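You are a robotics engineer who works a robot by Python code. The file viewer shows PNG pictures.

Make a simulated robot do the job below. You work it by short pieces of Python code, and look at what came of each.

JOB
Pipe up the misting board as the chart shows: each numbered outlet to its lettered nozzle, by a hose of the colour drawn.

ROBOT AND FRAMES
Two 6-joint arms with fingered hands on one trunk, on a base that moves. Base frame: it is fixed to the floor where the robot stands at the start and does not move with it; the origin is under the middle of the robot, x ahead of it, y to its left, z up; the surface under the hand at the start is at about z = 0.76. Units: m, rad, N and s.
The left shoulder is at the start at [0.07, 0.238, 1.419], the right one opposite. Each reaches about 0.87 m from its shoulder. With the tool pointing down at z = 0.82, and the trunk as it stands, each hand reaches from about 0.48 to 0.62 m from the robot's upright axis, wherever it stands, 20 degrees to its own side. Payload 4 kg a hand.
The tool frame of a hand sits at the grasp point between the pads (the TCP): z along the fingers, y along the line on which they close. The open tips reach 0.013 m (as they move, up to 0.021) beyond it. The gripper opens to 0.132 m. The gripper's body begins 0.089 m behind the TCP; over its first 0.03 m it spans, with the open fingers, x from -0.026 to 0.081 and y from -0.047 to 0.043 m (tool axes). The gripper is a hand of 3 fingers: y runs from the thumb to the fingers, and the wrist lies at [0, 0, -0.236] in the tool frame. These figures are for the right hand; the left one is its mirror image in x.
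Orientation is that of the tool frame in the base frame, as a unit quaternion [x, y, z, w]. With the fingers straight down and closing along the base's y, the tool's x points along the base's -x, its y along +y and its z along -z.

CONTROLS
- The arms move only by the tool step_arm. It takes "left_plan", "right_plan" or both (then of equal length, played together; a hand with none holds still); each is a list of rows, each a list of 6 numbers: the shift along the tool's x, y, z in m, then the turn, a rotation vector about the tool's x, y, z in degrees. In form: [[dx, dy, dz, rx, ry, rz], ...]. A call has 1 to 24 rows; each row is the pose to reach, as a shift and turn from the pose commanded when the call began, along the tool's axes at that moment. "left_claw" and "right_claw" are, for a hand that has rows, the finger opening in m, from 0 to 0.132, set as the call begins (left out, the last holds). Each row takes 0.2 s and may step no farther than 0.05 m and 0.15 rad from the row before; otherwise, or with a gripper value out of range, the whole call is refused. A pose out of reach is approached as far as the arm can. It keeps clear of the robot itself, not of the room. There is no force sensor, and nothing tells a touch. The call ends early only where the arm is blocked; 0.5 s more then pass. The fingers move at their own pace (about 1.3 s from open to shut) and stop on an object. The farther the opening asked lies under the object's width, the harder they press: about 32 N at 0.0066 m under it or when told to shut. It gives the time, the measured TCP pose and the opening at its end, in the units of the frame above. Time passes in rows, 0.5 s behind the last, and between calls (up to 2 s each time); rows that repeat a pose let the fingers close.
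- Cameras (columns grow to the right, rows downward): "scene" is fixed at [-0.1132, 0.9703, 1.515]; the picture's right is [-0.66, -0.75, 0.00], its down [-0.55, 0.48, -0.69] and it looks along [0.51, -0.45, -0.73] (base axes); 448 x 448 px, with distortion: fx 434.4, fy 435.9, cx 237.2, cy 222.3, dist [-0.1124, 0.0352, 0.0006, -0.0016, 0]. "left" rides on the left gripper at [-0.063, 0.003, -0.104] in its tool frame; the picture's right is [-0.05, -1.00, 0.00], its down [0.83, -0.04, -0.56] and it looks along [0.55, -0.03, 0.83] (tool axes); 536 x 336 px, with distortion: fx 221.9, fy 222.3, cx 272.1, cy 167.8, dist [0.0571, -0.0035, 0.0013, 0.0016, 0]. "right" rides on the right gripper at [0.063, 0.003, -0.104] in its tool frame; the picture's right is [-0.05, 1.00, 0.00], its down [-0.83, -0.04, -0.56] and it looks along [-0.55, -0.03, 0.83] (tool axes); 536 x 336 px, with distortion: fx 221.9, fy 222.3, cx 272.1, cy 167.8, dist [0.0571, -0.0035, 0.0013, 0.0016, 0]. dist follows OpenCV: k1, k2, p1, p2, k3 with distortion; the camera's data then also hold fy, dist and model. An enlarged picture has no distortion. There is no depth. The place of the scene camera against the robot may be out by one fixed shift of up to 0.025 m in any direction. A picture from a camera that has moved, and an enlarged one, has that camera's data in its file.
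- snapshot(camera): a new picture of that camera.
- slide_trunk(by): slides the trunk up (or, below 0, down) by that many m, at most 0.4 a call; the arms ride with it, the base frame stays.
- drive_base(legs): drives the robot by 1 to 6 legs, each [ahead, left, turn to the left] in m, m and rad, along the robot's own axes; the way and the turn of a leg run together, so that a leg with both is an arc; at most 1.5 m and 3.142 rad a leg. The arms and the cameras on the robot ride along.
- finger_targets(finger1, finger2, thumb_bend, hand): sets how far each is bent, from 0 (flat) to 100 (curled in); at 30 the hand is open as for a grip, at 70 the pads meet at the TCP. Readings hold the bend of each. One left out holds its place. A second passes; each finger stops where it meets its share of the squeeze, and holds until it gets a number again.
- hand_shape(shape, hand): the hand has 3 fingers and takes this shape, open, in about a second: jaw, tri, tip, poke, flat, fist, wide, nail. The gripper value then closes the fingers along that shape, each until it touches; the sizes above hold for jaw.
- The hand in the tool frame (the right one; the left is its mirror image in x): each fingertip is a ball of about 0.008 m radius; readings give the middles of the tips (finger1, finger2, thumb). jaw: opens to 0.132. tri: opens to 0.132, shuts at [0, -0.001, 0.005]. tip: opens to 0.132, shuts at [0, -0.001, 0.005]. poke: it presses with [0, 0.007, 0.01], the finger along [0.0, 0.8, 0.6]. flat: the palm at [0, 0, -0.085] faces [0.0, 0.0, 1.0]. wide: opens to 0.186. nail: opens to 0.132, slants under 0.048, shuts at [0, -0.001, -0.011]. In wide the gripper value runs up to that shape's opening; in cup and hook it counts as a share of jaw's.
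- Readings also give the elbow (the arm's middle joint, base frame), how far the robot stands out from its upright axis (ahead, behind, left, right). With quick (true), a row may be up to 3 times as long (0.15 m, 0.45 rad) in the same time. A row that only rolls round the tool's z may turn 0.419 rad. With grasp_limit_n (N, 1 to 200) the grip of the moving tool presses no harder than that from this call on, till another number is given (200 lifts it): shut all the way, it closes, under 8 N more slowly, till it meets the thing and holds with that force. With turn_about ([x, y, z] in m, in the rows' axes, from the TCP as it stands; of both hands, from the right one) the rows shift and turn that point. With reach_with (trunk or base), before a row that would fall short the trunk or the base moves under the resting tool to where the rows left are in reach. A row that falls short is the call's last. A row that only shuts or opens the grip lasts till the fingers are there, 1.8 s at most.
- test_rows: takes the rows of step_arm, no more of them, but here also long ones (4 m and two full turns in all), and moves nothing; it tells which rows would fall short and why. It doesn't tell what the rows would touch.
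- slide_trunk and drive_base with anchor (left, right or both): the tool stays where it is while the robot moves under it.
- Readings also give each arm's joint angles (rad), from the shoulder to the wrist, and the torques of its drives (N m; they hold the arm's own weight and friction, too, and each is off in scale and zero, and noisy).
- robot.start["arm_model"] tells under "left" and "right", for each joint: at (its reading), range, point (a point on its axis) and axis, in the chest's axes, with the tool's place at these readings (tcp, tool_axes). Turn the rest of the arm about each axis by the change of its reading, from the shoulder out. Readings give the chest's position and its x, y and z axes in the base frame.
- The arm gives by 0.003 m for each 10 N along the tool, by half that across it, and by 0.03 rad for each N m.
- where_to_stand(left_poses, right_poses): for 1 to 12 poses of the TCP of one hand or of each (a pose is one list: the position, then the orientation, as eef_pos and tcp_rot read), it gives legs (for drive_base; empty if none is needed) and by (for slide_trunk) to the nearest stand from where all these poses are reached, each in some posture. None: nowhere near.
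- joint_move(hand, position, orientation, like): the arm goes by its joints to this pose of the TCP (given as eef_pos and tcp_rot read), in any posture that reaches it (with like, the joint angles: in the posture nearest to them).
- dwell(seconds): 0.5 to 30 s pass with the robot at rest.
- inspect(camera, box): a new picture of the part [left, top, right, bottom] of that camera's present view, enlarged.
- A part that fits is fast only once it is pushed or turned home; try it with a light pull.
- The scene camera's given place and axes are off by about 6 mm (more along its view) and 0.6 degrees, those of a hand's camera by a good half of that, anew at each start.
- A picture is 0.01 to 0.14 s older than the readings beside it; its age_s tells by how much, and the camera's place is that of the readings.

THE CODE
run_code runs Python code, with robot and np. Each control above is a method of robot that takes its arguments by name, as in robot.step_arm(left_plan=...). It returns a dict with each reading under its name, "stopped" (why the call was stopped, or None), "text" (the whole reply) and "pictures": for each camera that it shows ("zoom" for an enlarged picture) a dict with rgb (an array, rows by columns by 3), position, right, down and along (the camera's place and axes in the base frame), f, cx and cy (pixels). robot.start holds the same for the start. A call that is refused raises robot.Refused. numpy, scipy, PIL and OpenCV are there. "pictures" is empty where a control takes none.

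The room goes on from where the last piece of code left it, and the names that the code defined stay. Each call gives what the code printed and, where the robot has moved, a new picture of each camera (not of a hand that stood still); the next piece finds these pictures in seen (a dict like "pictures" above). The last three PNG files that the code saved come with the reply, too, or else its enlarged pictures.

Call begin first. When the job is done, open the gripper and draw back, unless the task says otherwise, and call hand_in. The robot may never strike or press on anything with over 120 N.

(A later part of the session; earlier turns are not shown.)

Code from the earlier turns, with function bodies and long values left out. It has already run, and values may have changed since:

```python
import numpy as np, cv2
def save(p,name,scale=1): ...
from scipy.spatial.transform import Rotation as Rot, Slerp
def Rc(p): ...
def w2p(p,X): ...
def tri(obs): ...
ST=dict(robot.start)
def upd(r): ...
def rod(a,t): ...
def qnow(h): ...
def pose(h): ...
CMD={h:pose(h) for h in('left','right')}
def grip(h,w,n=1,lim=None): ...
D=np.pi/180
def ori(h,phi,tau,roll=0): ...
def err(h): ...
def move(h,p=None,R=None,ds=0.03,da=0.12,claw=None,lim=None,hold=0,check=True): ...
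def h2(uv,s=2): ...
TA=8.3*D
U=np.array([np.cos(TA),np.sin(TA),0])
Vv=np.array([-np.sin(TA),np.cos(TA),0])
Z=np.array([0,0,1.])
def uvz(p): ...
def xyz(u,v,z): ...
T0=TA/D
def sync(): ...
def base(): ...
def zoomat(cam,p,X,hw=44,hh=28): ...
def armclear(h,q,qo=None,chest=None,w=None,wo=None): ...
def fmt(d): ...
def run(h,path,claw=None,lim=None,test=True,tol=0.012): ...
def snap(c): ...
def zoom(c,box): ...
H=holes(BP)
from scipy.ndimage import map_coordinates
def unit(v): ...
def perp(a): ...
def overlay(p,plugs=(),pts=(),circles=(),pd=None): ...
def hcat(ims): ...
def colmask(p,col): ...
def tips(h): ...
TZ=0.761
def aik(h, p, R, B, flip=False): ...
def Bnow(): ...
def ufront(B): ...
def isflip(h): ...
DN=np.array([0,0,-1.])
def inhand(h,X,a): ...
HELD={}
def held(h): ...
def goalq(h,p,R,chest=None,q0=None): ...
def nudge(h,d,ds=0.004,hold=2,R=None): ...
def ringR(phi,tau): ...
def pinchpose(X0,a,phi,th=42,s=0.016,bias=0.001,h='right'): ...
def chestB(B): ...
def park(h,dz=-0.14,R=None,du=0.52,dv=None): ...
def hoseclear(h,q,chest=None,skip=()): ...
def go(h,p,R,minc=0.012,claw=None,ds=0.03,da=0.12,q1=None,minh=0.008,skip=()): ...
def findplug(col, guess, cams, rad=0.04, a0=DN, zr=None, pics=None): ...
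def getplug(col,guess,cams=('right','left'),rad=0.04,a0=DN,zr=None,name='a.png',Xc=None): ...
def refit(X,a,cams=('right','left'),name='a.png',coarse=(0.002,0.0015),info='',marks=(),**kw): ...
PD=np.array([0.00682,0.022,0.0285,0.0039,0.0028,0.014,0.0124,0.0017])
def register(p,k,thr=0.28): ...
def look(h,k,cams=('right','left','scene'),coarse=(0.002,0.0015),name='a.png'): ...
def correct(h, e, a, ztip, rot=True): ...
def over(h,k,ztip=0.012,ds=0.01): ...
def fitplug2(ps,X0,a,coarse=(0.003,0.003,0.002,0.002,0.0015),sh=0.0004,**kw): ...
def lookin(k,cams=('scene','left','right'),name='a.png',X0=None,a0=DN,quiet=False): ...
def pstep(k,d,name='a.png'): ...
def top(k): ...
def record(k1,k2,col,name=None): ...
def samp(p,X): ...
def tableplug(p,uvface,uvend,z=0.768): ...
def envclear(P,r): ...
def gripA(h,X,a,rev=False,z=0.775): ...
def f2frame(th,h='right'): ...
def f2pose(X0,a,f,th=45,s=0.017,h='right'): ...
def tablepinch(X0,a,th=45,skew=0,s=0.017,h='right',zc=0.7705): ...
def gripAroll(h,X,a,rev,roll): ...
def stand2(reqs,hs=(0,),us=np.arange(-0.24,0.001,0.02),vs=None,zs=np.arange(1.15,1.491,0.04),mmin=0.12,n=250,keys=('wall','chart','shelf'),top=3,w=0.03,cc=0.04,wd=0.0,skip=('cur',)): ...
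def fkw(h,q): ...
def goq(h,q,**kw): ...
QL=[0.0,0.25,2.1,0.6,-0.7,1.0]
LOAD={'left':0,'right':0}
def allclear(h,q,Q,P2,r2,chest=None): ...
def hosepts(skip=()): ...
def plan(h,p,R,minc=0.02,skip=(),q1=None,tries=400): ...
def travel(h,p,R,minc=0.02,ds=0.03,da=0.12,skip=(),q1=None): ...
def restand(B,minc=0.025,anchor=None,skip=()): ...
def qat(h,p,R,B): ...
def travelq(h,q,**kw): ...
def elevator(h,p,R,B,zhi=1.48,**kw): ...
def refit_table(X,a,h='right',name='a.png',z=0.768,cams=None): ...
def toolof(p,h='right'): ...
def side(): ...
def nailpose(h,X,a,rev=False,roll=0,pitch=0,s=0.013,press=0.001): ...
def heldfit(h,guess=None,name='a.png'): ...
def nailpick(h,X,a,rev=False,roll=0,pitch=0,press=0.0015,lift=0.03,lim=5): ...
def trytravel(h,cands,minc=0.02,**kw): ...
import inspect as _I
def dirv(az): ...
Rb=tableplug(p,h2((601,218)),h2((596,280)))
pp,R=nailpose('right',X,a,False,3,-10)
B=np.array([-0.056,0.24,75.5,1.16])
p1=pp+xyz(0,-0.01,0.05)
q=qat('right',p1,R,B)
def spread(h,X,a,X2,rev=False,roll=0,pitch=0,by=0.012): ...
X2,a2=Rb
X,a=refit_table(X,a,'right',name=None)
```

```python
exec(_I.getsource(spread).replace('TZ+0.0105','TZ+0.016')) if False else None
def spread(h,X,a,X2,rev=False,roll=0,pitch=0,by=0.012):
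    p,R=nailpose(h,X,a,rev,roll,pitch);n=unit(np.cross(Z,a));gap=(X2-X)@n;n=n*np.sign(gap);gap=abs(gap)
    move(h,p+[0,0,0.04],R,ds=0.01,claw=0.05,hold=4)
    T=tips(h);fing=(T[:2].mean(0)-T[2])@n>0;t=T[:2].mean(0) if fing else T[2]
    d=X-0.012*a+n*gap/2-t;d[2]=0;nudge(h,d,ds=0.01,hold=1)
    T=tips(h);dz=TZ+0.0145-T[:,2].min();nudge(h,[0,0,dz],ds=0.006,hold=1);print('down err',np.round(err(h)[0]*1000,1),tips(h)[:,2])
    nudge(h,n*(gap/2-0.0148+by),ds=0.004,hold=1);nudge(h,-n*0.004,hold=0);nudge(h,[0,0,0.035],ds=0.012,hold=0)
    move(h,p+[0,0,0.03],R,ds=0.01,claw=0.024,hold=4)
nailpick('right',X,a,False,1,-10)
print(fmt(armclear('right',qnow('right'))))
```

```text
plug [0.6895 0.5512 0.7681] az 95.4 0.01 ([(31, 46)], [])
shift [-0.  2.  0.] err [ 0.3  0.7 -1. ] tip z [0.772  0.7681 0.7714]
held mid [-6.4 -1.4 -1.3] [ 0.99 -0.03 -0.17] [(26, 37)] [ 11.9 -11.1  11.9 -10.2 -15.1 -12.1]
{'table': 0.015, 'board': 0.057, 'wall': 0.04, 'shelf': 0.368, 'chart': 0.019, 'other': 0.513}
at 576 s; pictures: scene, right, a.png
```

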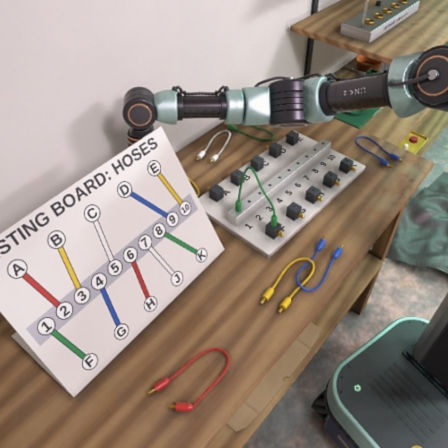

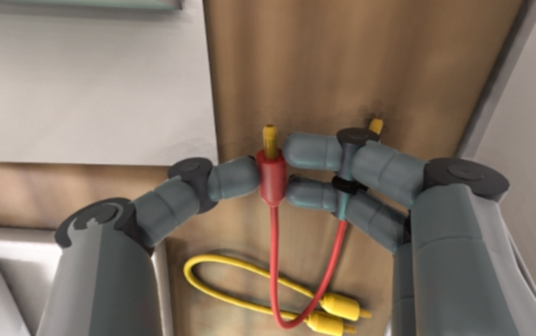

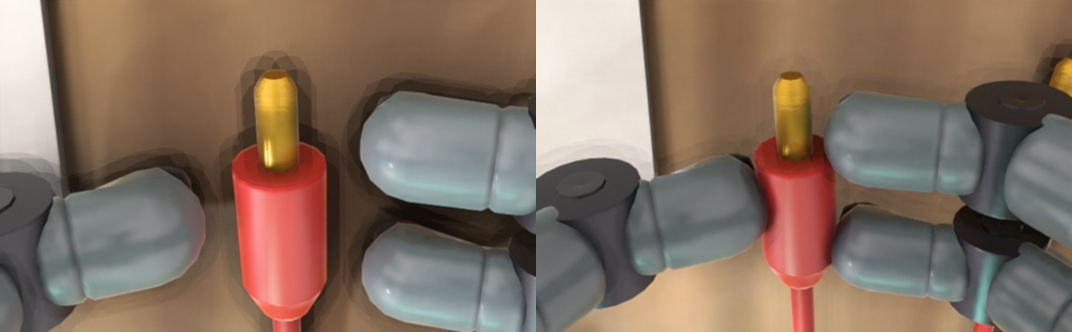

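```python
move('right',CMD['right'][0]+xyz(0.005,-0.04,0.035),ds=0.01)
print(fmt(armclear('right',qnow('right'))))
restand(np.r_[Bnow()[:3],1.43],minc=0.02);LOAD['right']=0.26
print(uvz(pose('right')[0]));heldfit('right')
k1,k2='2','A'
print({k:np.round(uvz(H[k]),3) for k in H})
```

```text
{'table': 0.05, 'board': 0.058, 'wall': 0.034, 'shelf': 0.316, 'chart': 0.046, 'other': 0.531}
trunk [-0.0863, 0.2311, 1.4291] None
[0.6961 0.5029 1.0905]
held mid [ -4.5  -8.8 -15.9] [0.88 0.24 0.41] [(10, 13)] [  2.3 -11.3   3.3 -11.6  -6.7 -12.4]
{'1': array([0.493, 0.434, 0.807]), '2': array([0.491, 0.396, 0.807]), '3': array([0.49 , 0.358, 0.807]), '4': array([0.488, 0.32 , 0.807]), '5': array([0.487, 0.282, 0.807]), '6': array([0.485, 0.244, 0.807]), '7': array([0.483, 0.206, 0.807]), '8': array([0.482, 0.168, 0.807]), '9': array([0.48 , 0.13 , 0.807]), '10': array([0.479, 0.092, 0.807]), 'A': array([0.58 , 0.411, 0.807]), 'B': array([0.577, 0.335, 0.807]), 'C': array([0.574, 0.259, 0.807]), 'D': array([0.571, 0.183, 0.807]), 'E': array([0.568, 0.107, 0.807]), 'F': array([0.404, 0.419, 0.807]), 'G': array([0.401, 0.343, 0.807]), 'H': array([0.398, 0.267, 0.807]), 'J': array([0.395, 0.191, 0.807]), 'K': array([0.392, 0.115, 0.807])}
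at 582 s; pictures: scene, right, left, a.png
```

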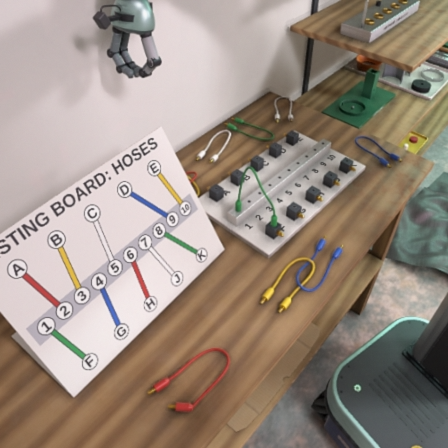

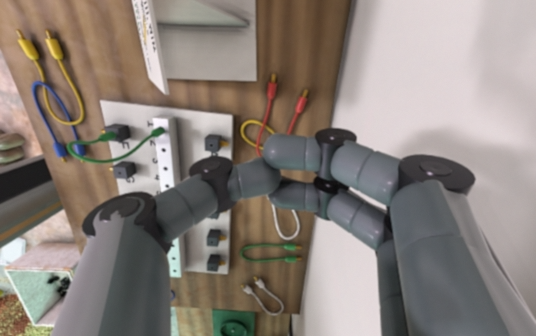

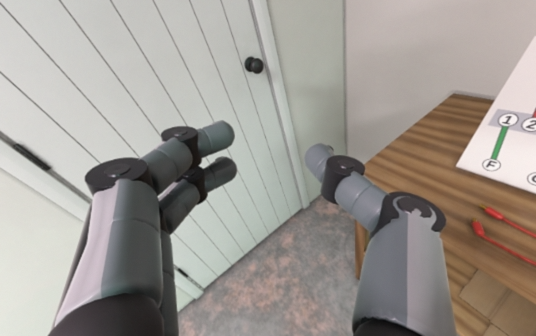

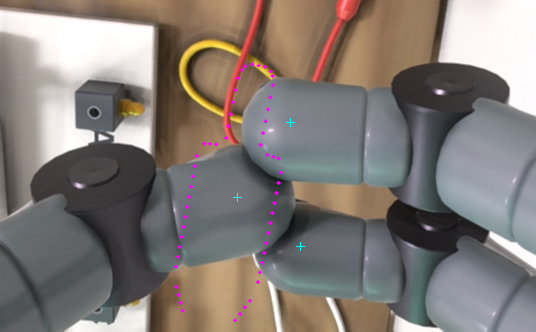

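```python
LOAD['right']=0;grip('right',0.024,n=3)
restand(np.r_[Bnow()[:3],1.24],minc=0.02)
p=snap('right');save(p,'b.png',2)
```

```text
trunk [-0.0877, 0.2298, 1.2408] None
at 587 s; pictures: scene, right, left, b.png
```

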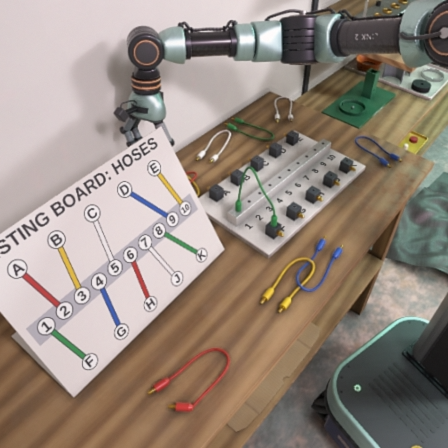

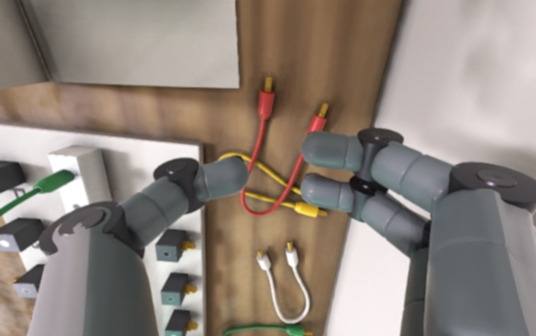

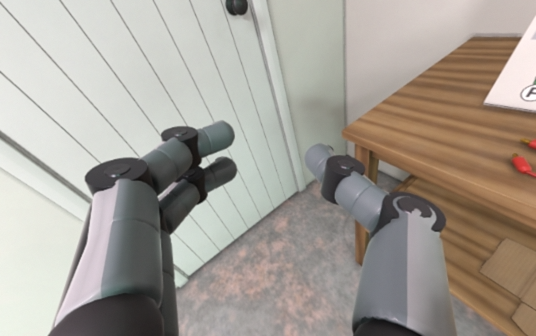

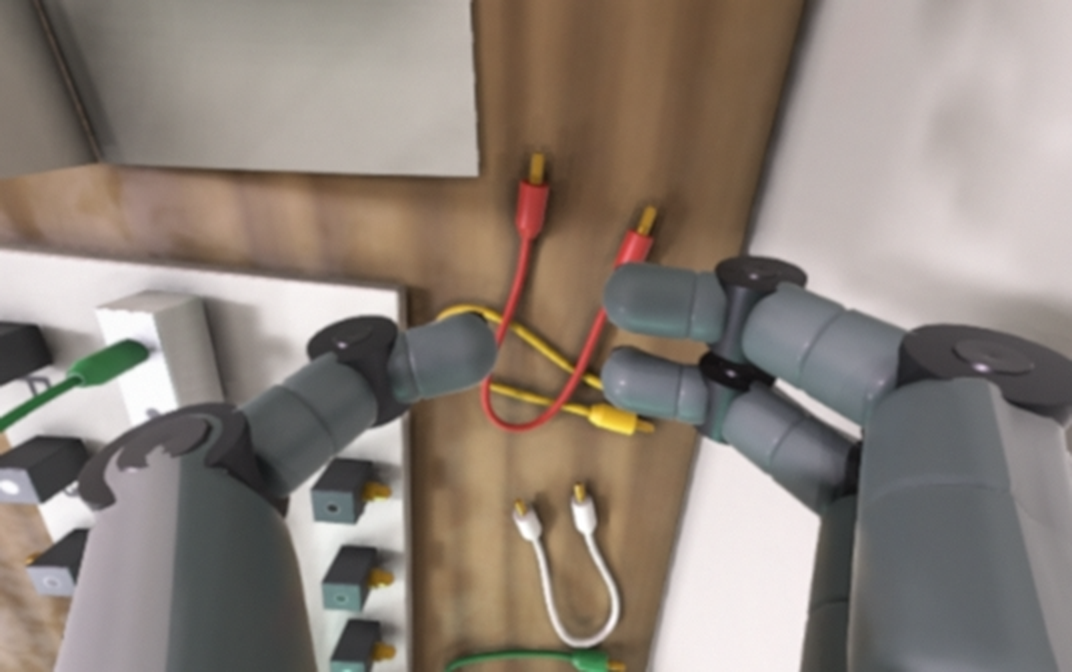

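```python
Ra=tableplug(p,h2((535,184)),h2((529,240)));Rb=tableplug(p,h2((641,236)),h2((622,282)))
X,a=Ra
for pit,roll in((0,0),(-2,0),(-3,0),(-4,0)):
    pp,R=nailpose('right',X,a,False,roll,pit)
    for hs in((75,),):
        o=stand2([('right',pp,R,False),('right',pp+[0,0,0.03],R,False)],hs=hs,us=np.array([-0.056]),vs=np.arange(0.1,0.4,0.02),zs=np.array([1.12,1.15,1.18]),top=1,cc=0.05)
        print(pit,roll,[(np.round(x[0],3),x[1],x[2],np.round(x[3],2)) for x in o])
print(ST['right_fingertips'])
```

```text
uv [0.6836 0.5243 0.7681] az 84.1 ([(25, 57)], [])
uv [0.7414 0.5023 0.7681] az 73.4 ([(37, 48)], [])
0 0 [(array([-0.056,  0.28 , 75.   ,  1.18 ]), 0.35, {'wall': 0.057, 'chart': 0.003, 'shelf': 0.359, 'hose': 0.076, 'arm': 0.009}, array([ 0.19,  1.03,  1.12,  1.  , -1.53,  1.03]))]
-2 0 [(array([-0.056,  0.26 , 75.   ,  1.15 ]), 0.35, {'wall': 0.058, 'chart': 0.003, 'shelf': 0.348, 'hose': 0.074, 'arm': 0.017}, array([ 0.24,  1.05,  1.16,  1.02, -1.57,  1.06]))]
-3 0 [(array([-0.056,  0.24 , 75.   ,  1.15 ]), 0.36, {'wall': 0.058, 'chart': 0.004, 'shelf': 0.349, 'hose': 0.07, 'arm': 0.019}, array([ 0.33,  0.99,  1.11,  0.94, -1.59,  1.03]))]
-4 0 [(array([-0.056,  0.24 , 75.   ,  1.12 ]), 0.34, {'wall': 0.059, 'chart': 0.004, 'shelf': 0.34, 'hose': 0.072, 'arm': 0.025}, array([ 0.31,  1.05,  1.18,  1.01, -1.61,  1.07]))]
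[[0.0121, 0.0199, -0.0112], [-0.012, 0.02, -0.011], [-0.0002, -0.0214, -0.0112]]
at 587 s; pictures: none, as the robot has not moved
```

```python
X,a=Ra
pp,R=nailpose('right',X,a,False,3,-10)
restand(np.r_[Bnow()[:3],1.17],minc=0.012)
go('right',pp+[0,0,0.03],R,minc=0.012)
print(fmt(armclear('right',goalq('right',pp,R))))
nailpick('right',X,a,False,3,-10,press=0.003,lift=0.005)
move('right',CMD['right'][0]+xyz(0.018,-0.05,0),ds=0.015)
nudge('right',[0,0,-0.003],hold=0);grip('right',0.024,n=3);nudge('right',[0,0,0.04],ds=0.015)
p=snap('right');save(p,'b.png',2)
```

```text
trunk [-0.0871, 0.2299, 1.1692] None
{'table': -0.008, 'board': 0.029, 'wall': 0.052, 'shelf': 0.33, 'chart': 0.025, 'other': 0.517}
plug [0.6855 0.5235 0.7682] az 84.3 0.0 ([(32, 47)], [])
shift [ 1.4 -2.4  0. ] err [0.9 1.1 0.4] tip z [0.7719 0.768  0.7719]
held mid [  4.2  -0.1 -12.2] [ 0.99 -0.07 -0.08] [(37, 38)] [ 12.2 -11.3  12.7 -12.2 -14.2 -12.8]
at 599 s; pictures: scene, right, left, a.png, b.png
```

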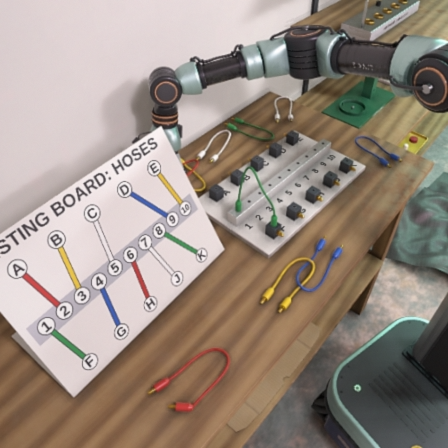

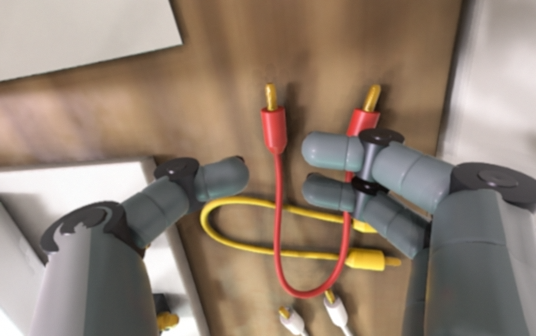

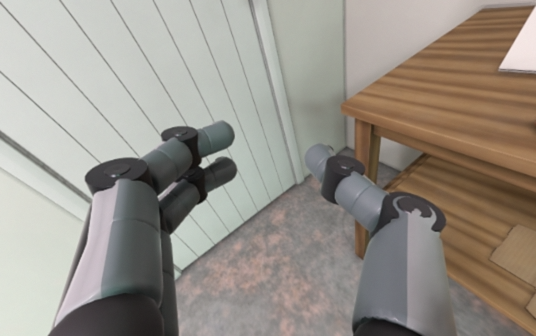

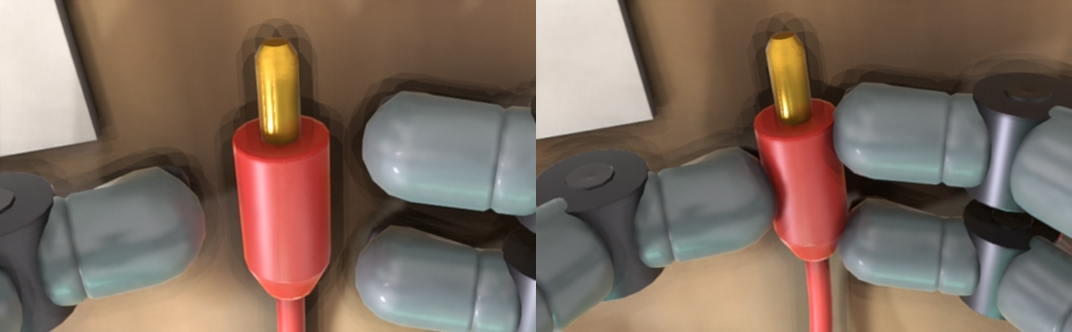

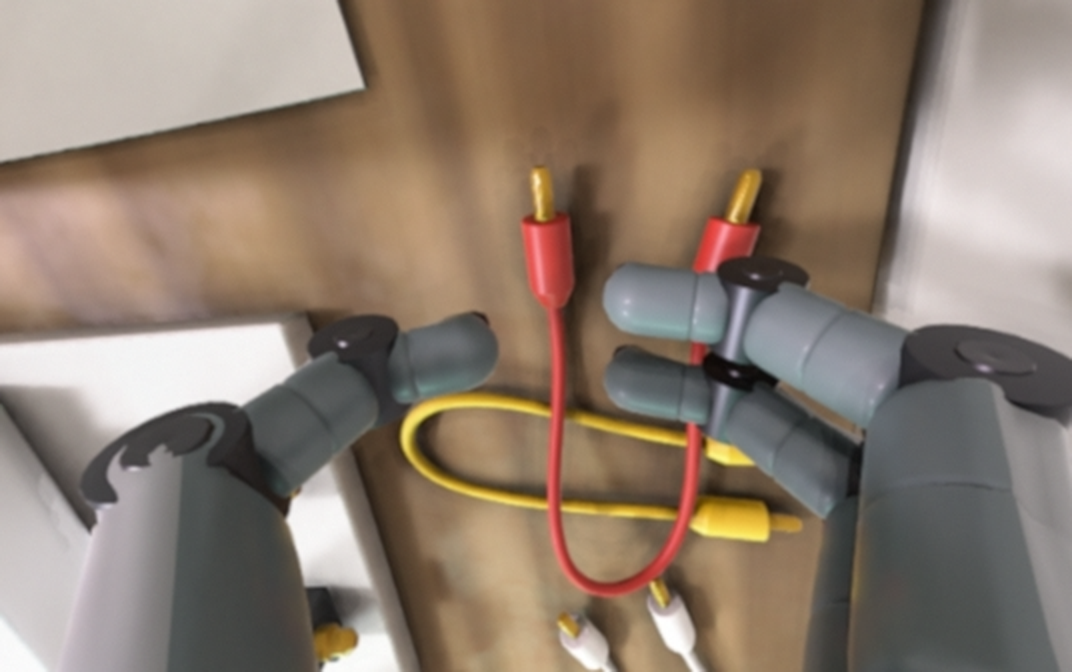

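```python
Ra=tableplug(p,h2((546,218)),h2((555,306)));Rb=tableplug(p,h2((734,224)),h2((710,300)))
X,a=Ra;pp,R=nailpose('right',X,a)
print(aik('right',pp,R,Bnow()),fmt(armclear('right',goalq('right',pp,R))))
go('right',pp+[0,0,0.03],R,minc=0.012)
nailpick('right',X,a,False,0,0,press=0.003,lift=0.03)
robot.dwell(seconds=2);heldfit('right',name='b.png');
```

```text
uv [0.7006 0.4842 0.768 ] az 87.4 ([(23, 57)], [])
uv [0.7555 0.4747 0.7681] az 71.3 ([(24, 42)], [])
(array([[ 0.2933,  1.0148,  1.0269,  0.9496, -1.5567,  0.8983]]), array([0.4352])) {'table': -0.008, 'board': 0.018, 'wall': 0.042, 'shelf': 0.339, 'chart': 0.033, 'other': 0.516}
plug [0.7021 0.4842 0.7679] az 86.8 0.03 ([(33, 50)], [])
shift [ 1.7 -1.4  0. ] err [-0.1  0.6  0.8] tip z [0.7685 0.7675 0.7696]
held mid [  3.3  -0.4 -12.8] [ 0.98 -0.04 -0.18] [(39, 42)] [ 11.4 -11.7  11.8 -11.  -15.3 -11.8]
held mid [  3.   -0.6 -12.4] [ 0.98 -0.04 -0.17] [(39, 41)] [ 11.4 -11.7  11.8 -11.  -15.3 -11.8]
at 607 s; pictures: scene, right, a.png, b.png
```

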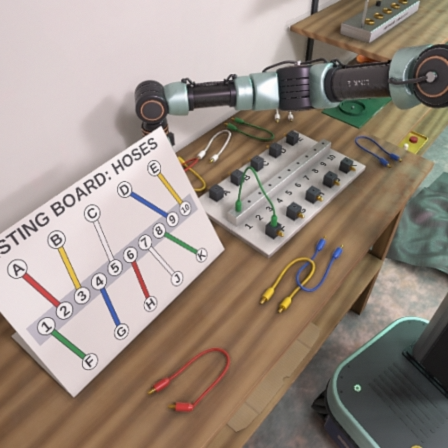

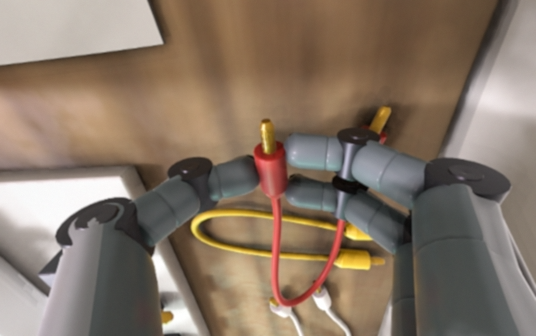

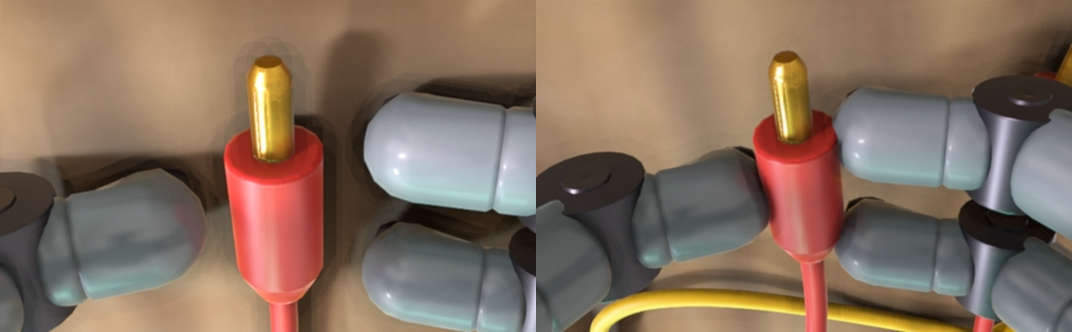

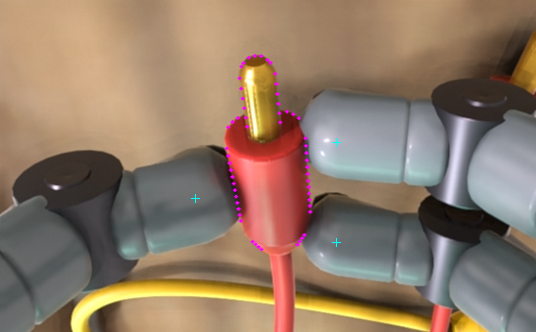

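```python
move('right',CMD['right'][0]+xyz(0.0,-0.02,0.04),ds=0.01);heldfit('right',name=None)
restand(np.r_[Bnow()[:3],1.43],minc=0.02);LOAD['right']=0.26
print(uvz(pose('right')[0]));heldfit('right');
```

```text
held mid [  2.7  -2.4 -12.4] [ 0.98 -0.03 -0.19] [(44, 45)] [ 11.4 -11.7  11.8 -11.  -15.3 -11.8]
trunk [-0.0865, 0.2313, 1.4273] None
[0.7019 0.4504 1.0833]
held mid [  2.5   0.1 -14.3] [ 0.97 -0.04 -0.24] [(36, 43)] [ 11.4 -11.7  11.8 -11.  -15.3 -11.8]
at 614 s; pictures: scene, right, left, a.png
```

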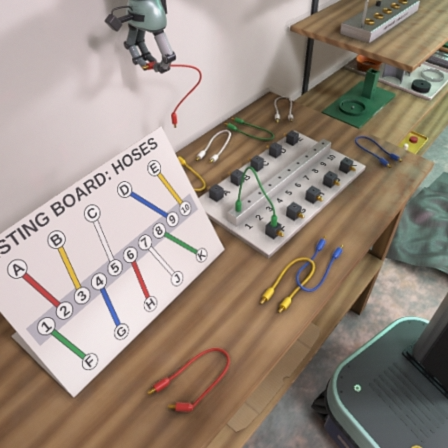

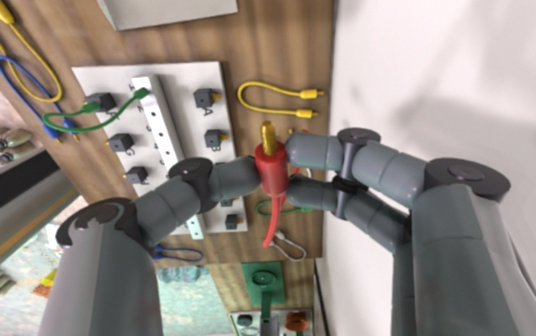

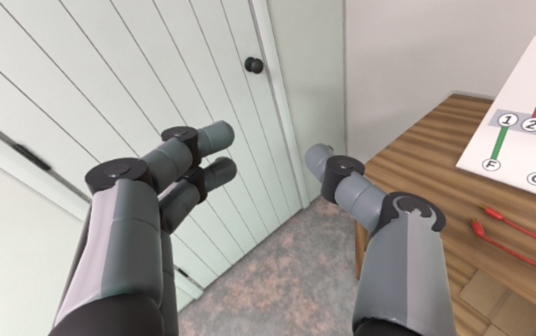

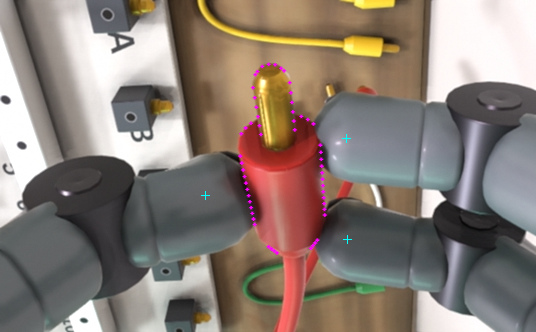

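```python
def azof(d): return np.arctan2(d@Vv,d@U)/D
def reqsB(k1,k2,rr=90,tau=60):
    d=unit((H[k2]-H[k1])*[1,1,0]);az=azof(d);Rh=ori('right',T0+az,0)
    return dict(hang=(H[k1]+0.01*d+[0,0,0.25],Rh),lay=(H[k1]+0.07*d+[0,0,0.03],Rh),p1=pinchpose(H[k1],DN,T0+78,45),p2=pinchpose(H[k2],DN,T0+78,45),
      ring=((H[k1]+H[k2])/2+xyz(0,0.02,0.1),ori('right',T0+90,tau,rr)),ring2=(H[k2]+xyz(0,0.02,0.145),ori('right',T0+90,tau,rr)))
for rr in(90,-90):
  rq=reqsB('2','A',rr)
  for hd_ in(0,15,30,45,60,75):
    best=None
    for u in np.arange(-0.2,0,0.02):
      for v in np.arange(0.2,0.8,0.04):
        Bs=np.array([[u,v,hd_,z] for z in np.arange(1.15,1.5,0.03)])
        if ufront(Bs)[0]>0.226:continue
        ms={k:aik('right',*rq[k],Bs,False)[1] for k in rq};m=min(x.max() for x in ms.values())
        if best is None or m>best[0]:best=(m,u,v,{k:(round(float(x.max()),2),round(Bs[x.argmax(),3],2)) for k,x in ms.items()})
    print(rr,hd_,np.round(best[:3],2),{k:tuple(map(float,v)) for k,v in best[3].items()})
```

```text
90 0 [ 0.18 -0.1   0.56] {'hang': (0.2, 1.48), 'lay': (0.27, 1.21), 'p1': (0.46, 1.27), 'p2': (0.32, 1.15), 'ring': (0.27, 1.24), 'ring2': (0.18, 1.15)}
90 15 [ 0.22 -0.16  0.48] {'hang': (0.22, 1.48), 'lay': (0.24, 1.18), 'p1': (0.59, 1.27), 'p2': (0.35, 1.15), 'ring': (0.39, 1.21), 'ring2': (0.23, 1.15)}
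90 30 [ 0.33 -0.1   0.6 ] {'hang': (0.33, 1.48), 'lay': (0.53, 1.39), 'p1': (0.35, 1.3), 'p2': (0.45, 1.27), 'ring': (0.46, 1.33), 'ring2': (0.47, 1.3)}
90 45 [ 0.38 -0.1   0.44] {'hang': (0.38, 1.48), 'lay': (0.57, 1.42), 'p1': (0.44, 1.39), 'p2': (0.53, 1.33), 'ring': (0.56, 1.39), 'ring2': (0.5, 1.39)}
90 60 [ 0.37 -0.18  0.32] {'hang': (0.38, 1.48), 'lay': (0.51, 1.33), 'p1': (0.37, 1.39), 'p2': (0.42, 1.33), 'ring': (0.38, 1.39), 'ring2': (0.38, 1.36)}
90 75 [ 0.16 -0.2   0.2 ] {'hang': (0.17, 1.48), 'lay': (0.41, 1.3), 'p1': (0.31, 1.42), 'p2': (0.33, 1.33), 'ring': (0.16, 1.39), 'ring2': (0.19, 1.39)}
-90 0 [ 0.18 -0.1   0.56] {'hang': (0.2, 1.48), 'lay': (0.27, 1.21), 'p1': (0.46, 1.27), 'p2': (0.32, 1.15), 'ring': (0.27, 1.24), 'ring2': (0.18, 1.15)}
-90 15 [ 0.22 -0.16  0.48] {'hang': (0.22, 1.48), 'lay': (0.24, 1.18), 'p1': (0.59, 1.27), 'p2': (0.35, 1.15), 'ring': (0.39, 1.21), 'ring2': (0.23, 1.15)}
-90 30 [ 0.33 -0.1   0.6 ] {'hang': (0.33, 1.48), 'lay': (0.53, 1.39), 'p1': (0.35, 1.3), 'p2': (0.45, 1.27), 'ring': (0.46, 1.33), 'ring2': (0.47, 1.3)}
-90 45 [ 0.38 -0.1   0.44] {'hang': (0.38, 1.48), 'lay': (0.57, 1.42), 'p1': (0.44, 1.39), 'p2': (0.53, 1.33), 'ring': (0.56, 1.39), 'ring2': (0.5, 1.39)}
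-90 60 [ 0.37 -0.18  0.32] {'hang': (0.38, 1.48), 'lay': (0.51, 1.33), 'p1': (0.37, 1.39), 'p2': (0.42, 1.33), 'ring': (0.38, 1.39), 'ring2': (0.38, 1.36)}
-90 75 [ 0.16 -0.2   0.2 ] {'hang': (0.17, 1.48), 'lay': (0.41, 1.3), 'p1': (0.31, 1.42), 'p2': (0.33, 1.33), 'ring': (0.16, 1.39), 'ring2': (0.19, 1.39)}
at 614 s; pictures: none, as the robot has not moved
```

```python
print(QL,qnow('left'))
QT=np.array([0.0,0.25,1.0,0,-0.6,0.0])
def anchor_ok(B1,h='right'):
    B0=Bnow();Bs=B0+(np.array(B1)-B0)*np.linspace(0,1,12)[:,None];q,m=aik(h,*CMD[h],Bs,isflip(h));return np.round(m,2)
restand(np.r_[Bnow()[:3],1.48])
Bw=np.array([-0.1,0.44,45,1.48])
for P in(xyz(0.6,0.33,1.12),xyz(0.56,0.33,1.12),xyz(0.56,0.36,1.12)):
    Bs=Bnow()+(Bw-Bnow())*np.linspace(0,1,8)[:,None];q,m=aik('right',P,ori('right',T0+10,0),Bs,False);print(np.round(m,2),np.round(q[[0,-1]],2))
print(uvz(fkw('left',QT)[0]),fmt(armclear('left',QT)))
```

```text
[0.0, 0.25, 2.1, 0.6, -0.7, 1.0] [ 0.007  0.243  2.11   0.586 -0.716  1.009]
trunk [-0.0866, 0.231, 1.4809] None
[-9.   -9.   -9.   -9.   -9.   -9.   -9.    0.24] [[-0.58  1.57  1.83  1.4  -1.01  3.01]
 [ 0.01  1.21  1.54  1.21 -1.57  2.16]]
[-9. -9. -9. -9. -9. -9. -9. -9.] [[-0.61  1.57  1.98  1.3  -1.02 -3.09]
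 [-0.37  1.57  1.73  1.51 -1.2   2.35]]
[-9.   -9.   -9.   -9.   -9.   -9.   -9.    0.22] [[-0.54  1.57  1.95  1.35 -1.07 -3.14]
 [-0.07  1.23  1.72  1.22 -1.56  2.32]]
[-0.344   0.7721  0.772 ] {'table': 0.473, 'board': 0.655, 'wall': 1.035, 'shelf': 0.867, 'chart': 0.696, 'other': 0.537}
at 615 s; pictures: scene, right, left
```

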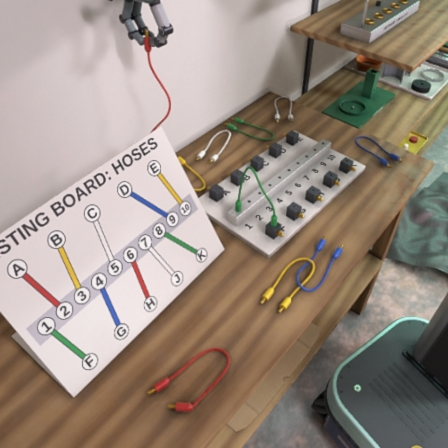

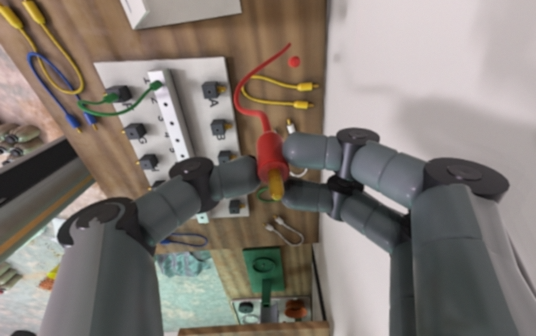

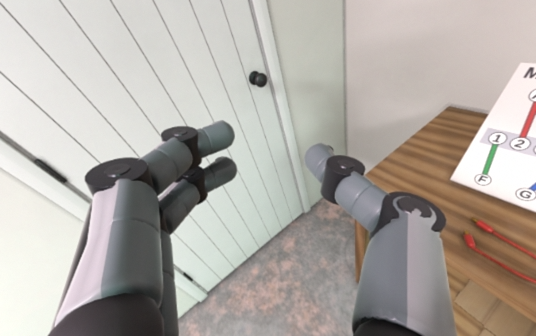

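```python
print(ST['right_fingertips'],ST['right_width'])
z1=zoom('right',[220,25,340,100]);z2=zoom('right',[200,110,340,210]);z3=zoom('scene',[100,10,220,150])
save(hcat([z1['rgb'],z2['rgb'],z3['rgb']]),'a.png')
```

```text
[[0.0117, 0.0114, -0.0117], [-0.0117, 0.0108, -0.0109], [0.0008, -0.0153, -0.0118]] 0.0095
at 618 s; pictures: a.png
```

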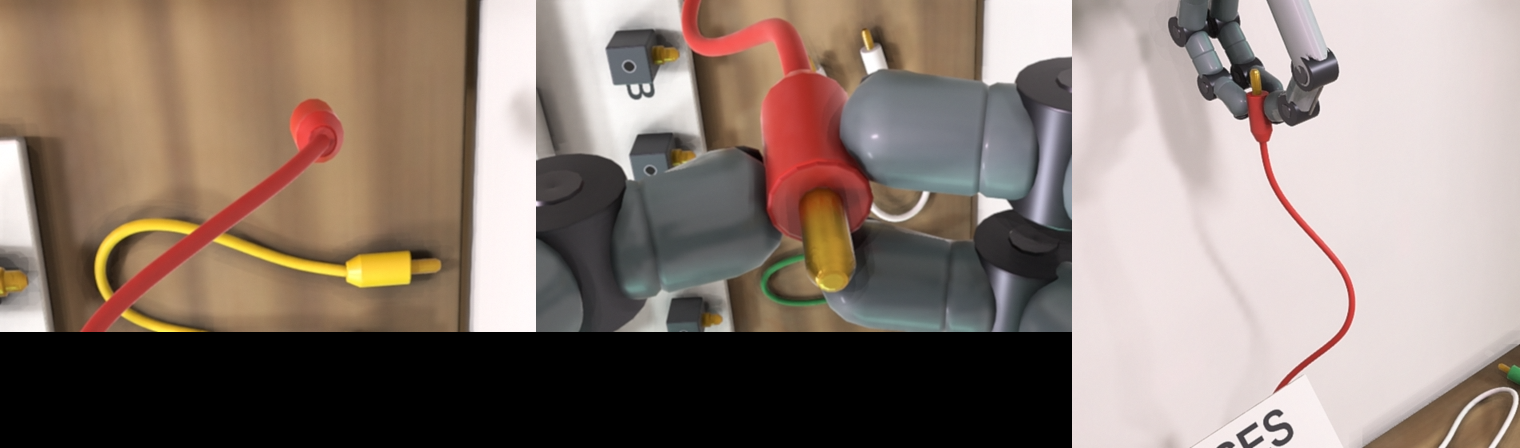

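```python
LOAD['right']=0.3
travelq('left',QT,ds=0.045,da=0.14)
restand(Bw,minc=0.02)
print(uvz(pose('right')[0]),qnow('right'),ST['right_width'],azof(pose('right')[1][:,0]))
```

```text
base [-0.0457  0.4411 44.8705] None
[0.7149 0.2398 1.1388] [ 0.093  1.271  1.215  1.258 -1.548  1.014] 0.0044 57.36389243661057
at 625 s; pictures: scene, right, left
```

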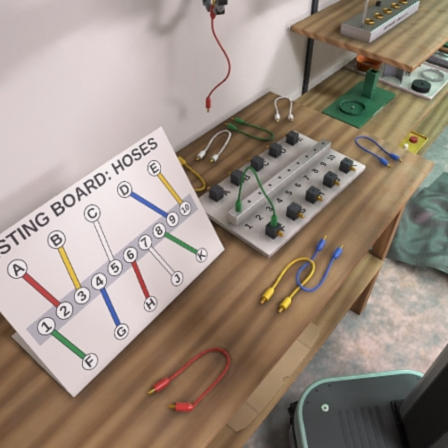

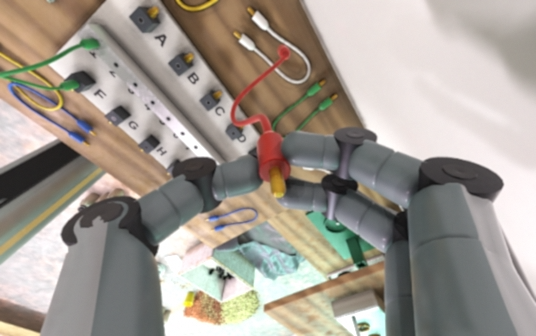

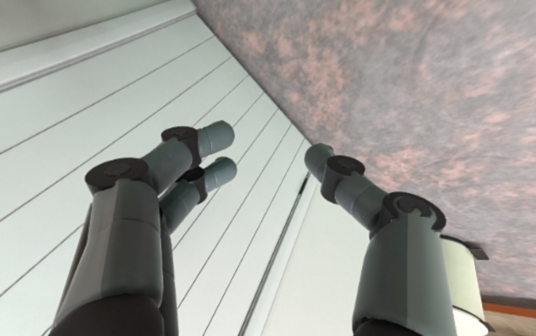

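```python
def drive_to(u,v,dh=0,**kw):
    x,y,th=ST['robot x, y, heading'];t=xyz(u,v,0);d=rod([0,0,1],-th)@(t-np.array([x,y,0]));w=float(TA+dh*D-th)
    if abs(w)>1e-3: d=rod([0,0,1],-w/2)@d*(w/2)/np.sin(w/2)
    r=upd(robot.drive_base(legs=[[float(d[0]),float(d[1]),w]],**kw));sync()
    print('base',np.round(base(),4),r['stopped']);return r
drive_to(-0.1,0.44,45)
print(ST['right_fingertips'])
P=pose('right')[0]
Y,aY=getplug('red',P+[0,0,-0.26],cams=('right','scene'),rad=0.06)
print(uvz(P),uvz(Y-P))
```

```text
base [-0.1025  0.4444 45.0424] None
[[0.0112, 0.0107, -0.0103], [-0.0119, 0.0066, -0.0109], [-0.0006, -0.0137, -0.0111]]
plug [0.6465 0.2209 0.8042] [ 0.03  -0.205 -0.978] ([(7, 8), (3, 6)], [[0.0, -0.0]]) 3.2
[0.6576 0.2431 1.1401] [-0.0111 -0.0223 -0.3359]
at 631 s; pictures: scene, right, left, a.png
```

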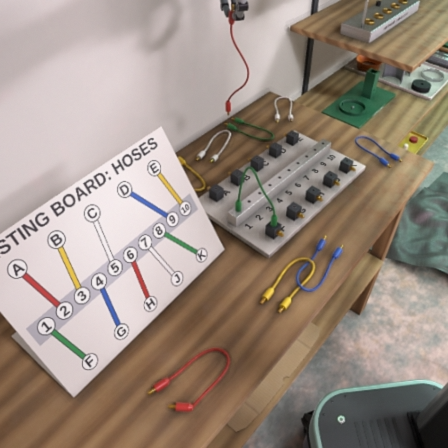

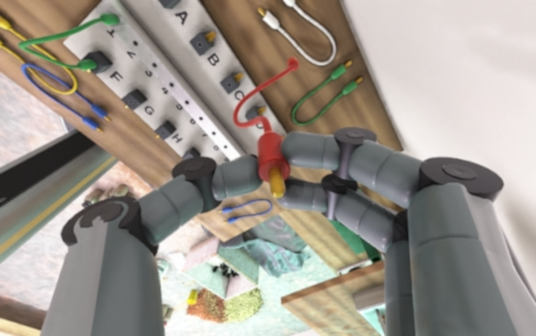

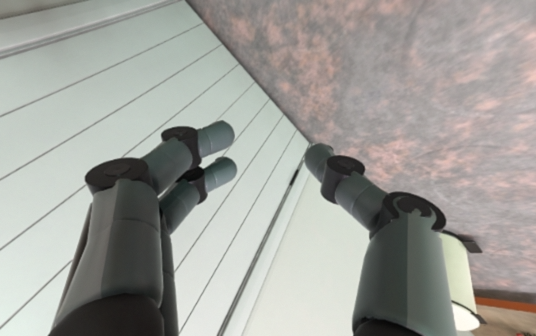

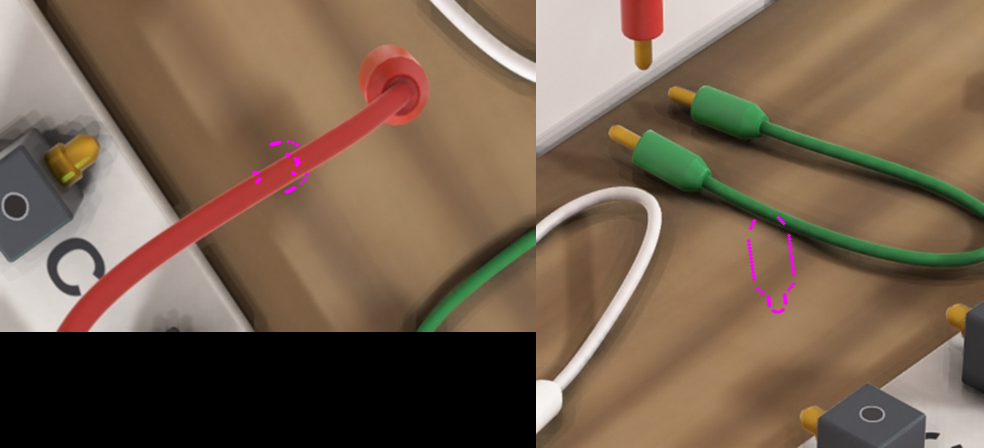

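```python
c=tri([(seen['right'],(293,63)),(seen['scene'],(228,106))]);c=c[0] if isinstance(c,tuple) else c
P,R=pose('right');print(uvz(c),uvz(c-P))
off=c+0.012*DN-P   # face from TCP
tgt=H['2']+xyz(0,-0.004,0.014+0.022)-off;print(uvz(tgt),aik('right',tgt,R,Bnow()))
```

```text
[0.6905 0.2362 0.9029] [ 0.0329 -0.0069 -0.2372]
[0.4583 0.399  1.0921] (array([[-0.285 ,  1.2441,  2.0538,  1.146 , -1.4634,  1.8103]]), array([0.2059]))
at 631 s; pictures: none, as the robot has not moved
```

```python
def smooth(h,p,R=None,v=0.03,hold=3):
    p0,R0=CMD[h];R=R0 if R is None else R;rv=Rot.from_matrix(R@R0.T).as_rotvec();n=int(max(np.linalg.norm(p-p0)/v,np.linalg.norm(rv)/0.1)*1.55)+2
    s=(1-np.cos(np.linspace(0,np.pi,n+1)[1:]))/2
    path=[(p0+(p-p0)*t,Rot.from_rotvec(rv*t).as_matrix()@R0) for t in s];return run(h,path+[path[-1]]*hold)
HELD['right']=inhand('right',c+0.012*DN,DN)
smooth('right',tgt)
print(ST['right_fingertips'])
e,a=look('right','2',cams=('right','scene'),coarse=(0.005,0.004,0.003,0.002,0.0015))
```

```text
Traceback (most recent call last):
  File "code135", line 6, in <module>
    smooth('right',tgt)
    ~~~~~~^^^^^^^^^^^^^
  File "code135", line 4, in smooth
    path=[(p0+(p-p0)*t,Rot.from_rotvec(rv*t).as_matrix()@R0) for t in s];return run(h,path+[path[-1]]*hold)
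                                                                                ~~~^^^^^^^^^^^^^^^^^^^^^^^^
  File "code23", line 11, in run
    if t: raise RuntimeError('test: '+t[:300])
          ^^^^^^^^^^^^^^^^^^^^^^^^^^^^^^^^^^^^
RuntimeError: test: row 6, 7, 8, 9, 10, 11, 12 (row 6: the arm can't take that pose from this posture; short by 0.024 m and 0.0 rad; another posture of the arm reaches the last pose; with reach_with the robot looks for a place from which the rows are in reach)
at 631 s; pictures: scene
```

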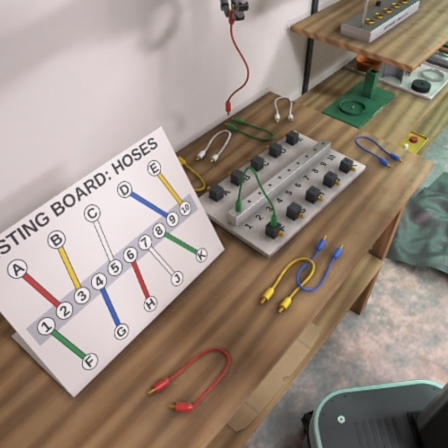

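```python
def gosm(h,p,R,v=0.03,hold=3,minc=0.012,skip=()):
    q0=qnow(h);q1=goalq(h,np.array(p,float),R);L=sum(np.linalg.norm(fkw(h,q0+(q1-q0)*(i+1)/8)[0]-fkw(h,q0+(q1-q0)*i/8)[0]) for i in range(8))
    n=int(max(L/v,Rot.from_matrix(R@CMD[h][1].T).magnitude()/0.09)*1.55)+2;s=(1-np.cos(np.linspace(0,np.pi,n+1)[1:]))/2
    qs=[q0+(q1-q0)*t for t in s];path=[fkw(h,q) for q in qs];path[-1]=(np.array(p,float),R)
    c=min(min(min(armclear(h,q).values()),hoseclear(h,q,None,skip)) for q in qs)
    if c<minc: raise RuntimeError(f'clear {c:.3f}')
    return path+[path[-1]]*hold
path=gosm('right',tgt,R);print(np.round([uvz(x[0]) for x in path[::2]],3))
assert min(x[0][2] for x in path)>1.085
run('right',path)
print(ST['right_fingertips'])
e,a=look('right','2',cams=('right','scene'),coarse=(0.005,0.004,0.003,0.002,0.0015))
```

```text
[[0.657 0.242 1.14 ]
 [0.645 0.258 1.133]
 [0.621 0.287 1.121]
 [0.585 0.321 1.108]
 [0.541 0.354 1.098]
 [0.5   0.379 1.093]
 [0.469 0.394 1.092]
 [0.458 0.399 1.092]
 [0.458 0.399 1.092]]
[[0.0112, 0.0107, -0.0103], [-0.0119, 0.0066, -0.0109], [-0.0006, -0.0137, -0.0111]]
tip-hole mm [ 2.75 -0.26 26.5 ] axis [-0.116  0.149 -0.982] ([(12, 22), (35, 47)], [[0.2, -0.0]]) [(1.04, np.float64(0.9), 'reg'), (0.76, np.float64(0.2), 'reg')]
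at 636 s; pictures: scene, right, a.png
```

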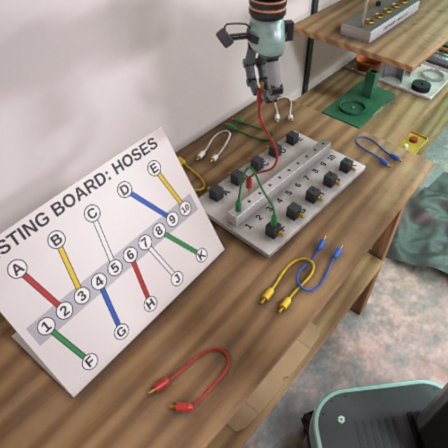

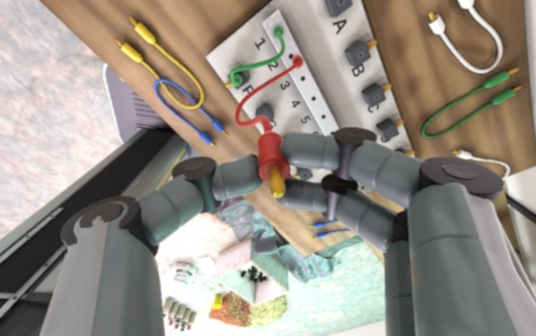

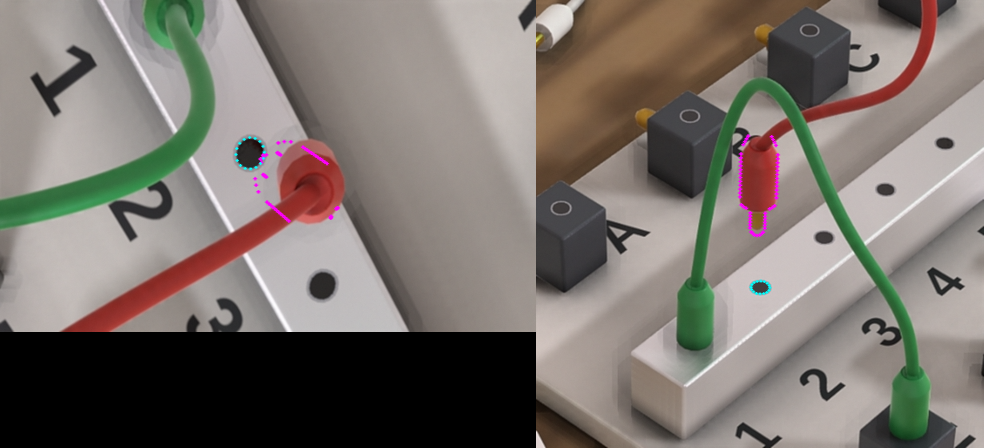

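```python
def gridfit(zs,col,X0,rad=0.015,a=DN,step=0.001,zrad=None):
    zrad=zrad or rad;g=np.arange(-rad,rad+1e-9,step);gz=np.arange(-zrad,zrad+1e-9,step)
    G=X0+np.array(np.meshgrid(g,g,gz,indexing='ij')).reshape(3,-1).T;tot=np.zeros(len(G));b1,b2=perp(a) if False else (None,None)
    e1=unit(np.cross(a,[1,0.3,0.1]));e2=np.cross(a,e1);th=np.linspace(0,2*np.pi,20,endpoint=False)[:,None];ring=np.cos(th)*e1+np.sin(th)*e2
    for p in zs:
        Hh,Ww=p['rgb'].shape[:2];c0=w2p(p,X0);pxm=p['f']/((X0-p['position'])@p['along'])
        Pb=w2p(p,np.vstack([X0+PD[0]*ring,X0-PD[1]*a+PD[0]*ring,X0-PD[2]*a+PD[3]*ring]))-c0
        Pp=w2p(p,np.vstack([X0+PD[4]*ring,X0+PD[6]*a+PD[4]*ring,X0+PD[5]*a+PD[7]*ring]))-c0
        k=int(max(np.abs(Pb).max(),np.abs(Pp).max())+0.004*pxm)+2
        def poly(Q):
            T=np.zeros((2*k+1,2*k+1),np.uint8);cv2.fillConvexPoly(T,cv2.convexHull(np.round(Q+k).astype(np.int32)),1);return T
        Tb=poly(Pb);Tp=poly(Pp)*(1-Tb);d=int(0.0025*pxm)+1;Ke=cv2.getStructuringElement(cv2.MORPH_ELLIPSE,(2*d+1,2*d+1))
        To=cv2.dilate(Tb,Ke)*(1-Tb)*(1-Tp);F=lambda im,T:cv2.filter2D(im.astype(np.float32),-1,T.astype(np.float32)/max(1,T.sum()),borderType=cv2.BORDER_CONSTANT)
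        m=colmask(p,col);S=(F(m,Tb)-0.8*F(m,To))*(0.35 if col=='white' else 1)
        Tf=cv2.GaussianBlur((Tb+Tp).astype(np.float32),(0,0),1.0);tx,ty=cv2.Sobel(Tf,-1,1,0),cv2.Sobel(Tf,-1,0,1);tm=np.hypot(tx,ty)+1e-6
        I=cv2.GaussianBlur(p['rgb'].astype(np.float32),(0,0),1.2);gx,gy=cv2.Sobel(I,-1,1,0)/8,cv2.Sobel(I,-1,0,1)/8
        xx,yy,xy=(gx*gx).sum(2),(gy*gy).sum(2),(gx*gy).sum(2);nn=xx+yy+16;c2,s2=(xx-yy)/nn,2*xy/nn;wsum=tm.sum()
        f2=lambda im,T:cv2.filter2D(im,-1,T/wsum,borderType=cv2.BORDER_CONSTANT)
        S=S+cv2.GaussianBlur(f2(c2,(tx*tx-ty*ty)/tm)+f2(s2,2*tx*ty/tm),(0,0),1.0)
        if Tp.sum()>20:
            hsv=cv2.cvtColor(p['rgb'],cv2.COLOR_RGB2HSV).astype(int);S=S+0.3*F((hsv[...,0]>14)&(hsv[...,0]<30)&(hsv[...,1]>160),Tp)
        c=(G-p['position'])@Rc(p);uv=c[:,:2]/c[:,2:]*p['f']+[p['cx'],p['cy']]
        tot+=map_coordinates(S,[uv[:,1],uv[:,0]],order=1,mode='constant')
    return G[tot.argmax()],float(tot.max()/len(zs))
def hlook(h,k,col,cams=('right','scene'),rad=0.012,name='a.png',zrad=None):
    X,a=held(h);c=(X-0.028*a+H[k]-[0,0,0.004])/2;zs=[];info=[];dreg=np.zeros(3)
    for cm in cams:
        p=snap(cm);uv=w2p(p,np.array([X-0.031*a,H[k]-[0,0,0.008],X+0.016*a]));hh=max(28,np.ptp(uv[:,1])/2+8,np.ptp(uv[:,0])/3.2+10)
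        zz=zoomat(cm,p,c,37 if cm=='scene' else int(hh*1.6),int(hh))
        if zz is not None:
            p0=np.array(zz['position']);info.append(register(zz,k,0.45));zs.append(zz)
            if cm==h: dreg=zz['position']-p0
    Xg,sc=gridfit(zs,col,X+dreg,rad,zrad=zrad)
    X,a,inl=fitplug2(zs,Xg,DN,coarse=(0.0015,),sh=0.0002);e=X+PD[5]*a-H[k]
    print('tip-hole mm',np.round(uvz(e)*1000,2),'grid',np.round(uvz(Xg+PD[5]*DN-H[k])*1000,1),round(sc,2),'axis',np.round(uvz(a),3),inl[0],[i[2] for i in info])
    if name: save(hcat([overlay(p,[(X+p['off'],a)],circles=[(H[k],0.0036)]) for p in zs]),name)
    HELD[h]=inhand(h,X-dreg,a);return e,a
e,a=hlook('right','2','red',rad=0.018)
```

```text
tip-hole mm [ 5.01 -3.32 26.22] grid [ 4.6 -2.5 26.3] 1.48 axis [ 0.029 -0.017 -0.999] [(30, 43), (51, 57)] ['reg', 'reg']
at 636 s; pictures: a.png
```

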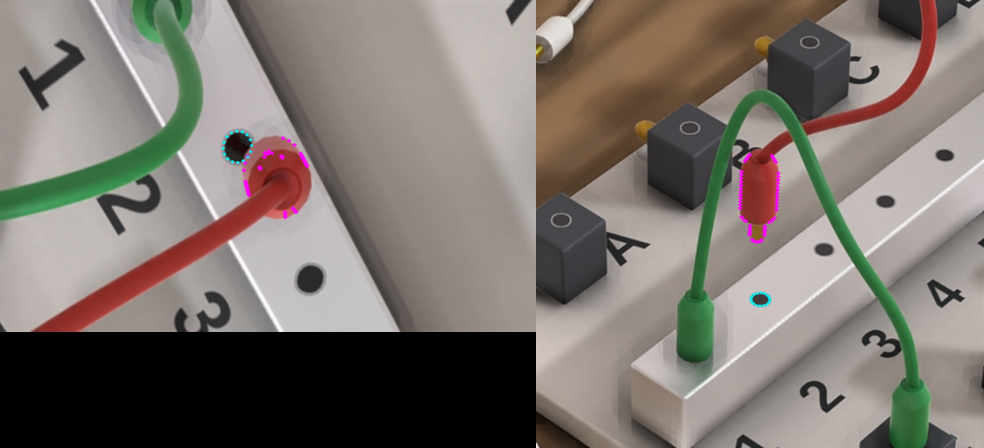

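```python
smooth('right',CMD['right'][0]-e+[0,0,0.004],v=0.008,hold=4)
e,a=hlook('right','2','red',rad=0.006);print(ST['right_fingertips'])
```

```text
tip-hole mm [-1.69  1.43  5.5 ] grid [-2.6  2.   6.2] 1.49 axis [ 0.021 -0.01  -1.   ] [(24, 44), (57, 57)] ['no', 'reg']
[[0.0112, 0.0107, -0.0103], [-0.0119, 0.0066, -0.0109], [-0.0006, -0.0137, -0.0111]]
at 638 s; pictures: scene, right, a.png
```

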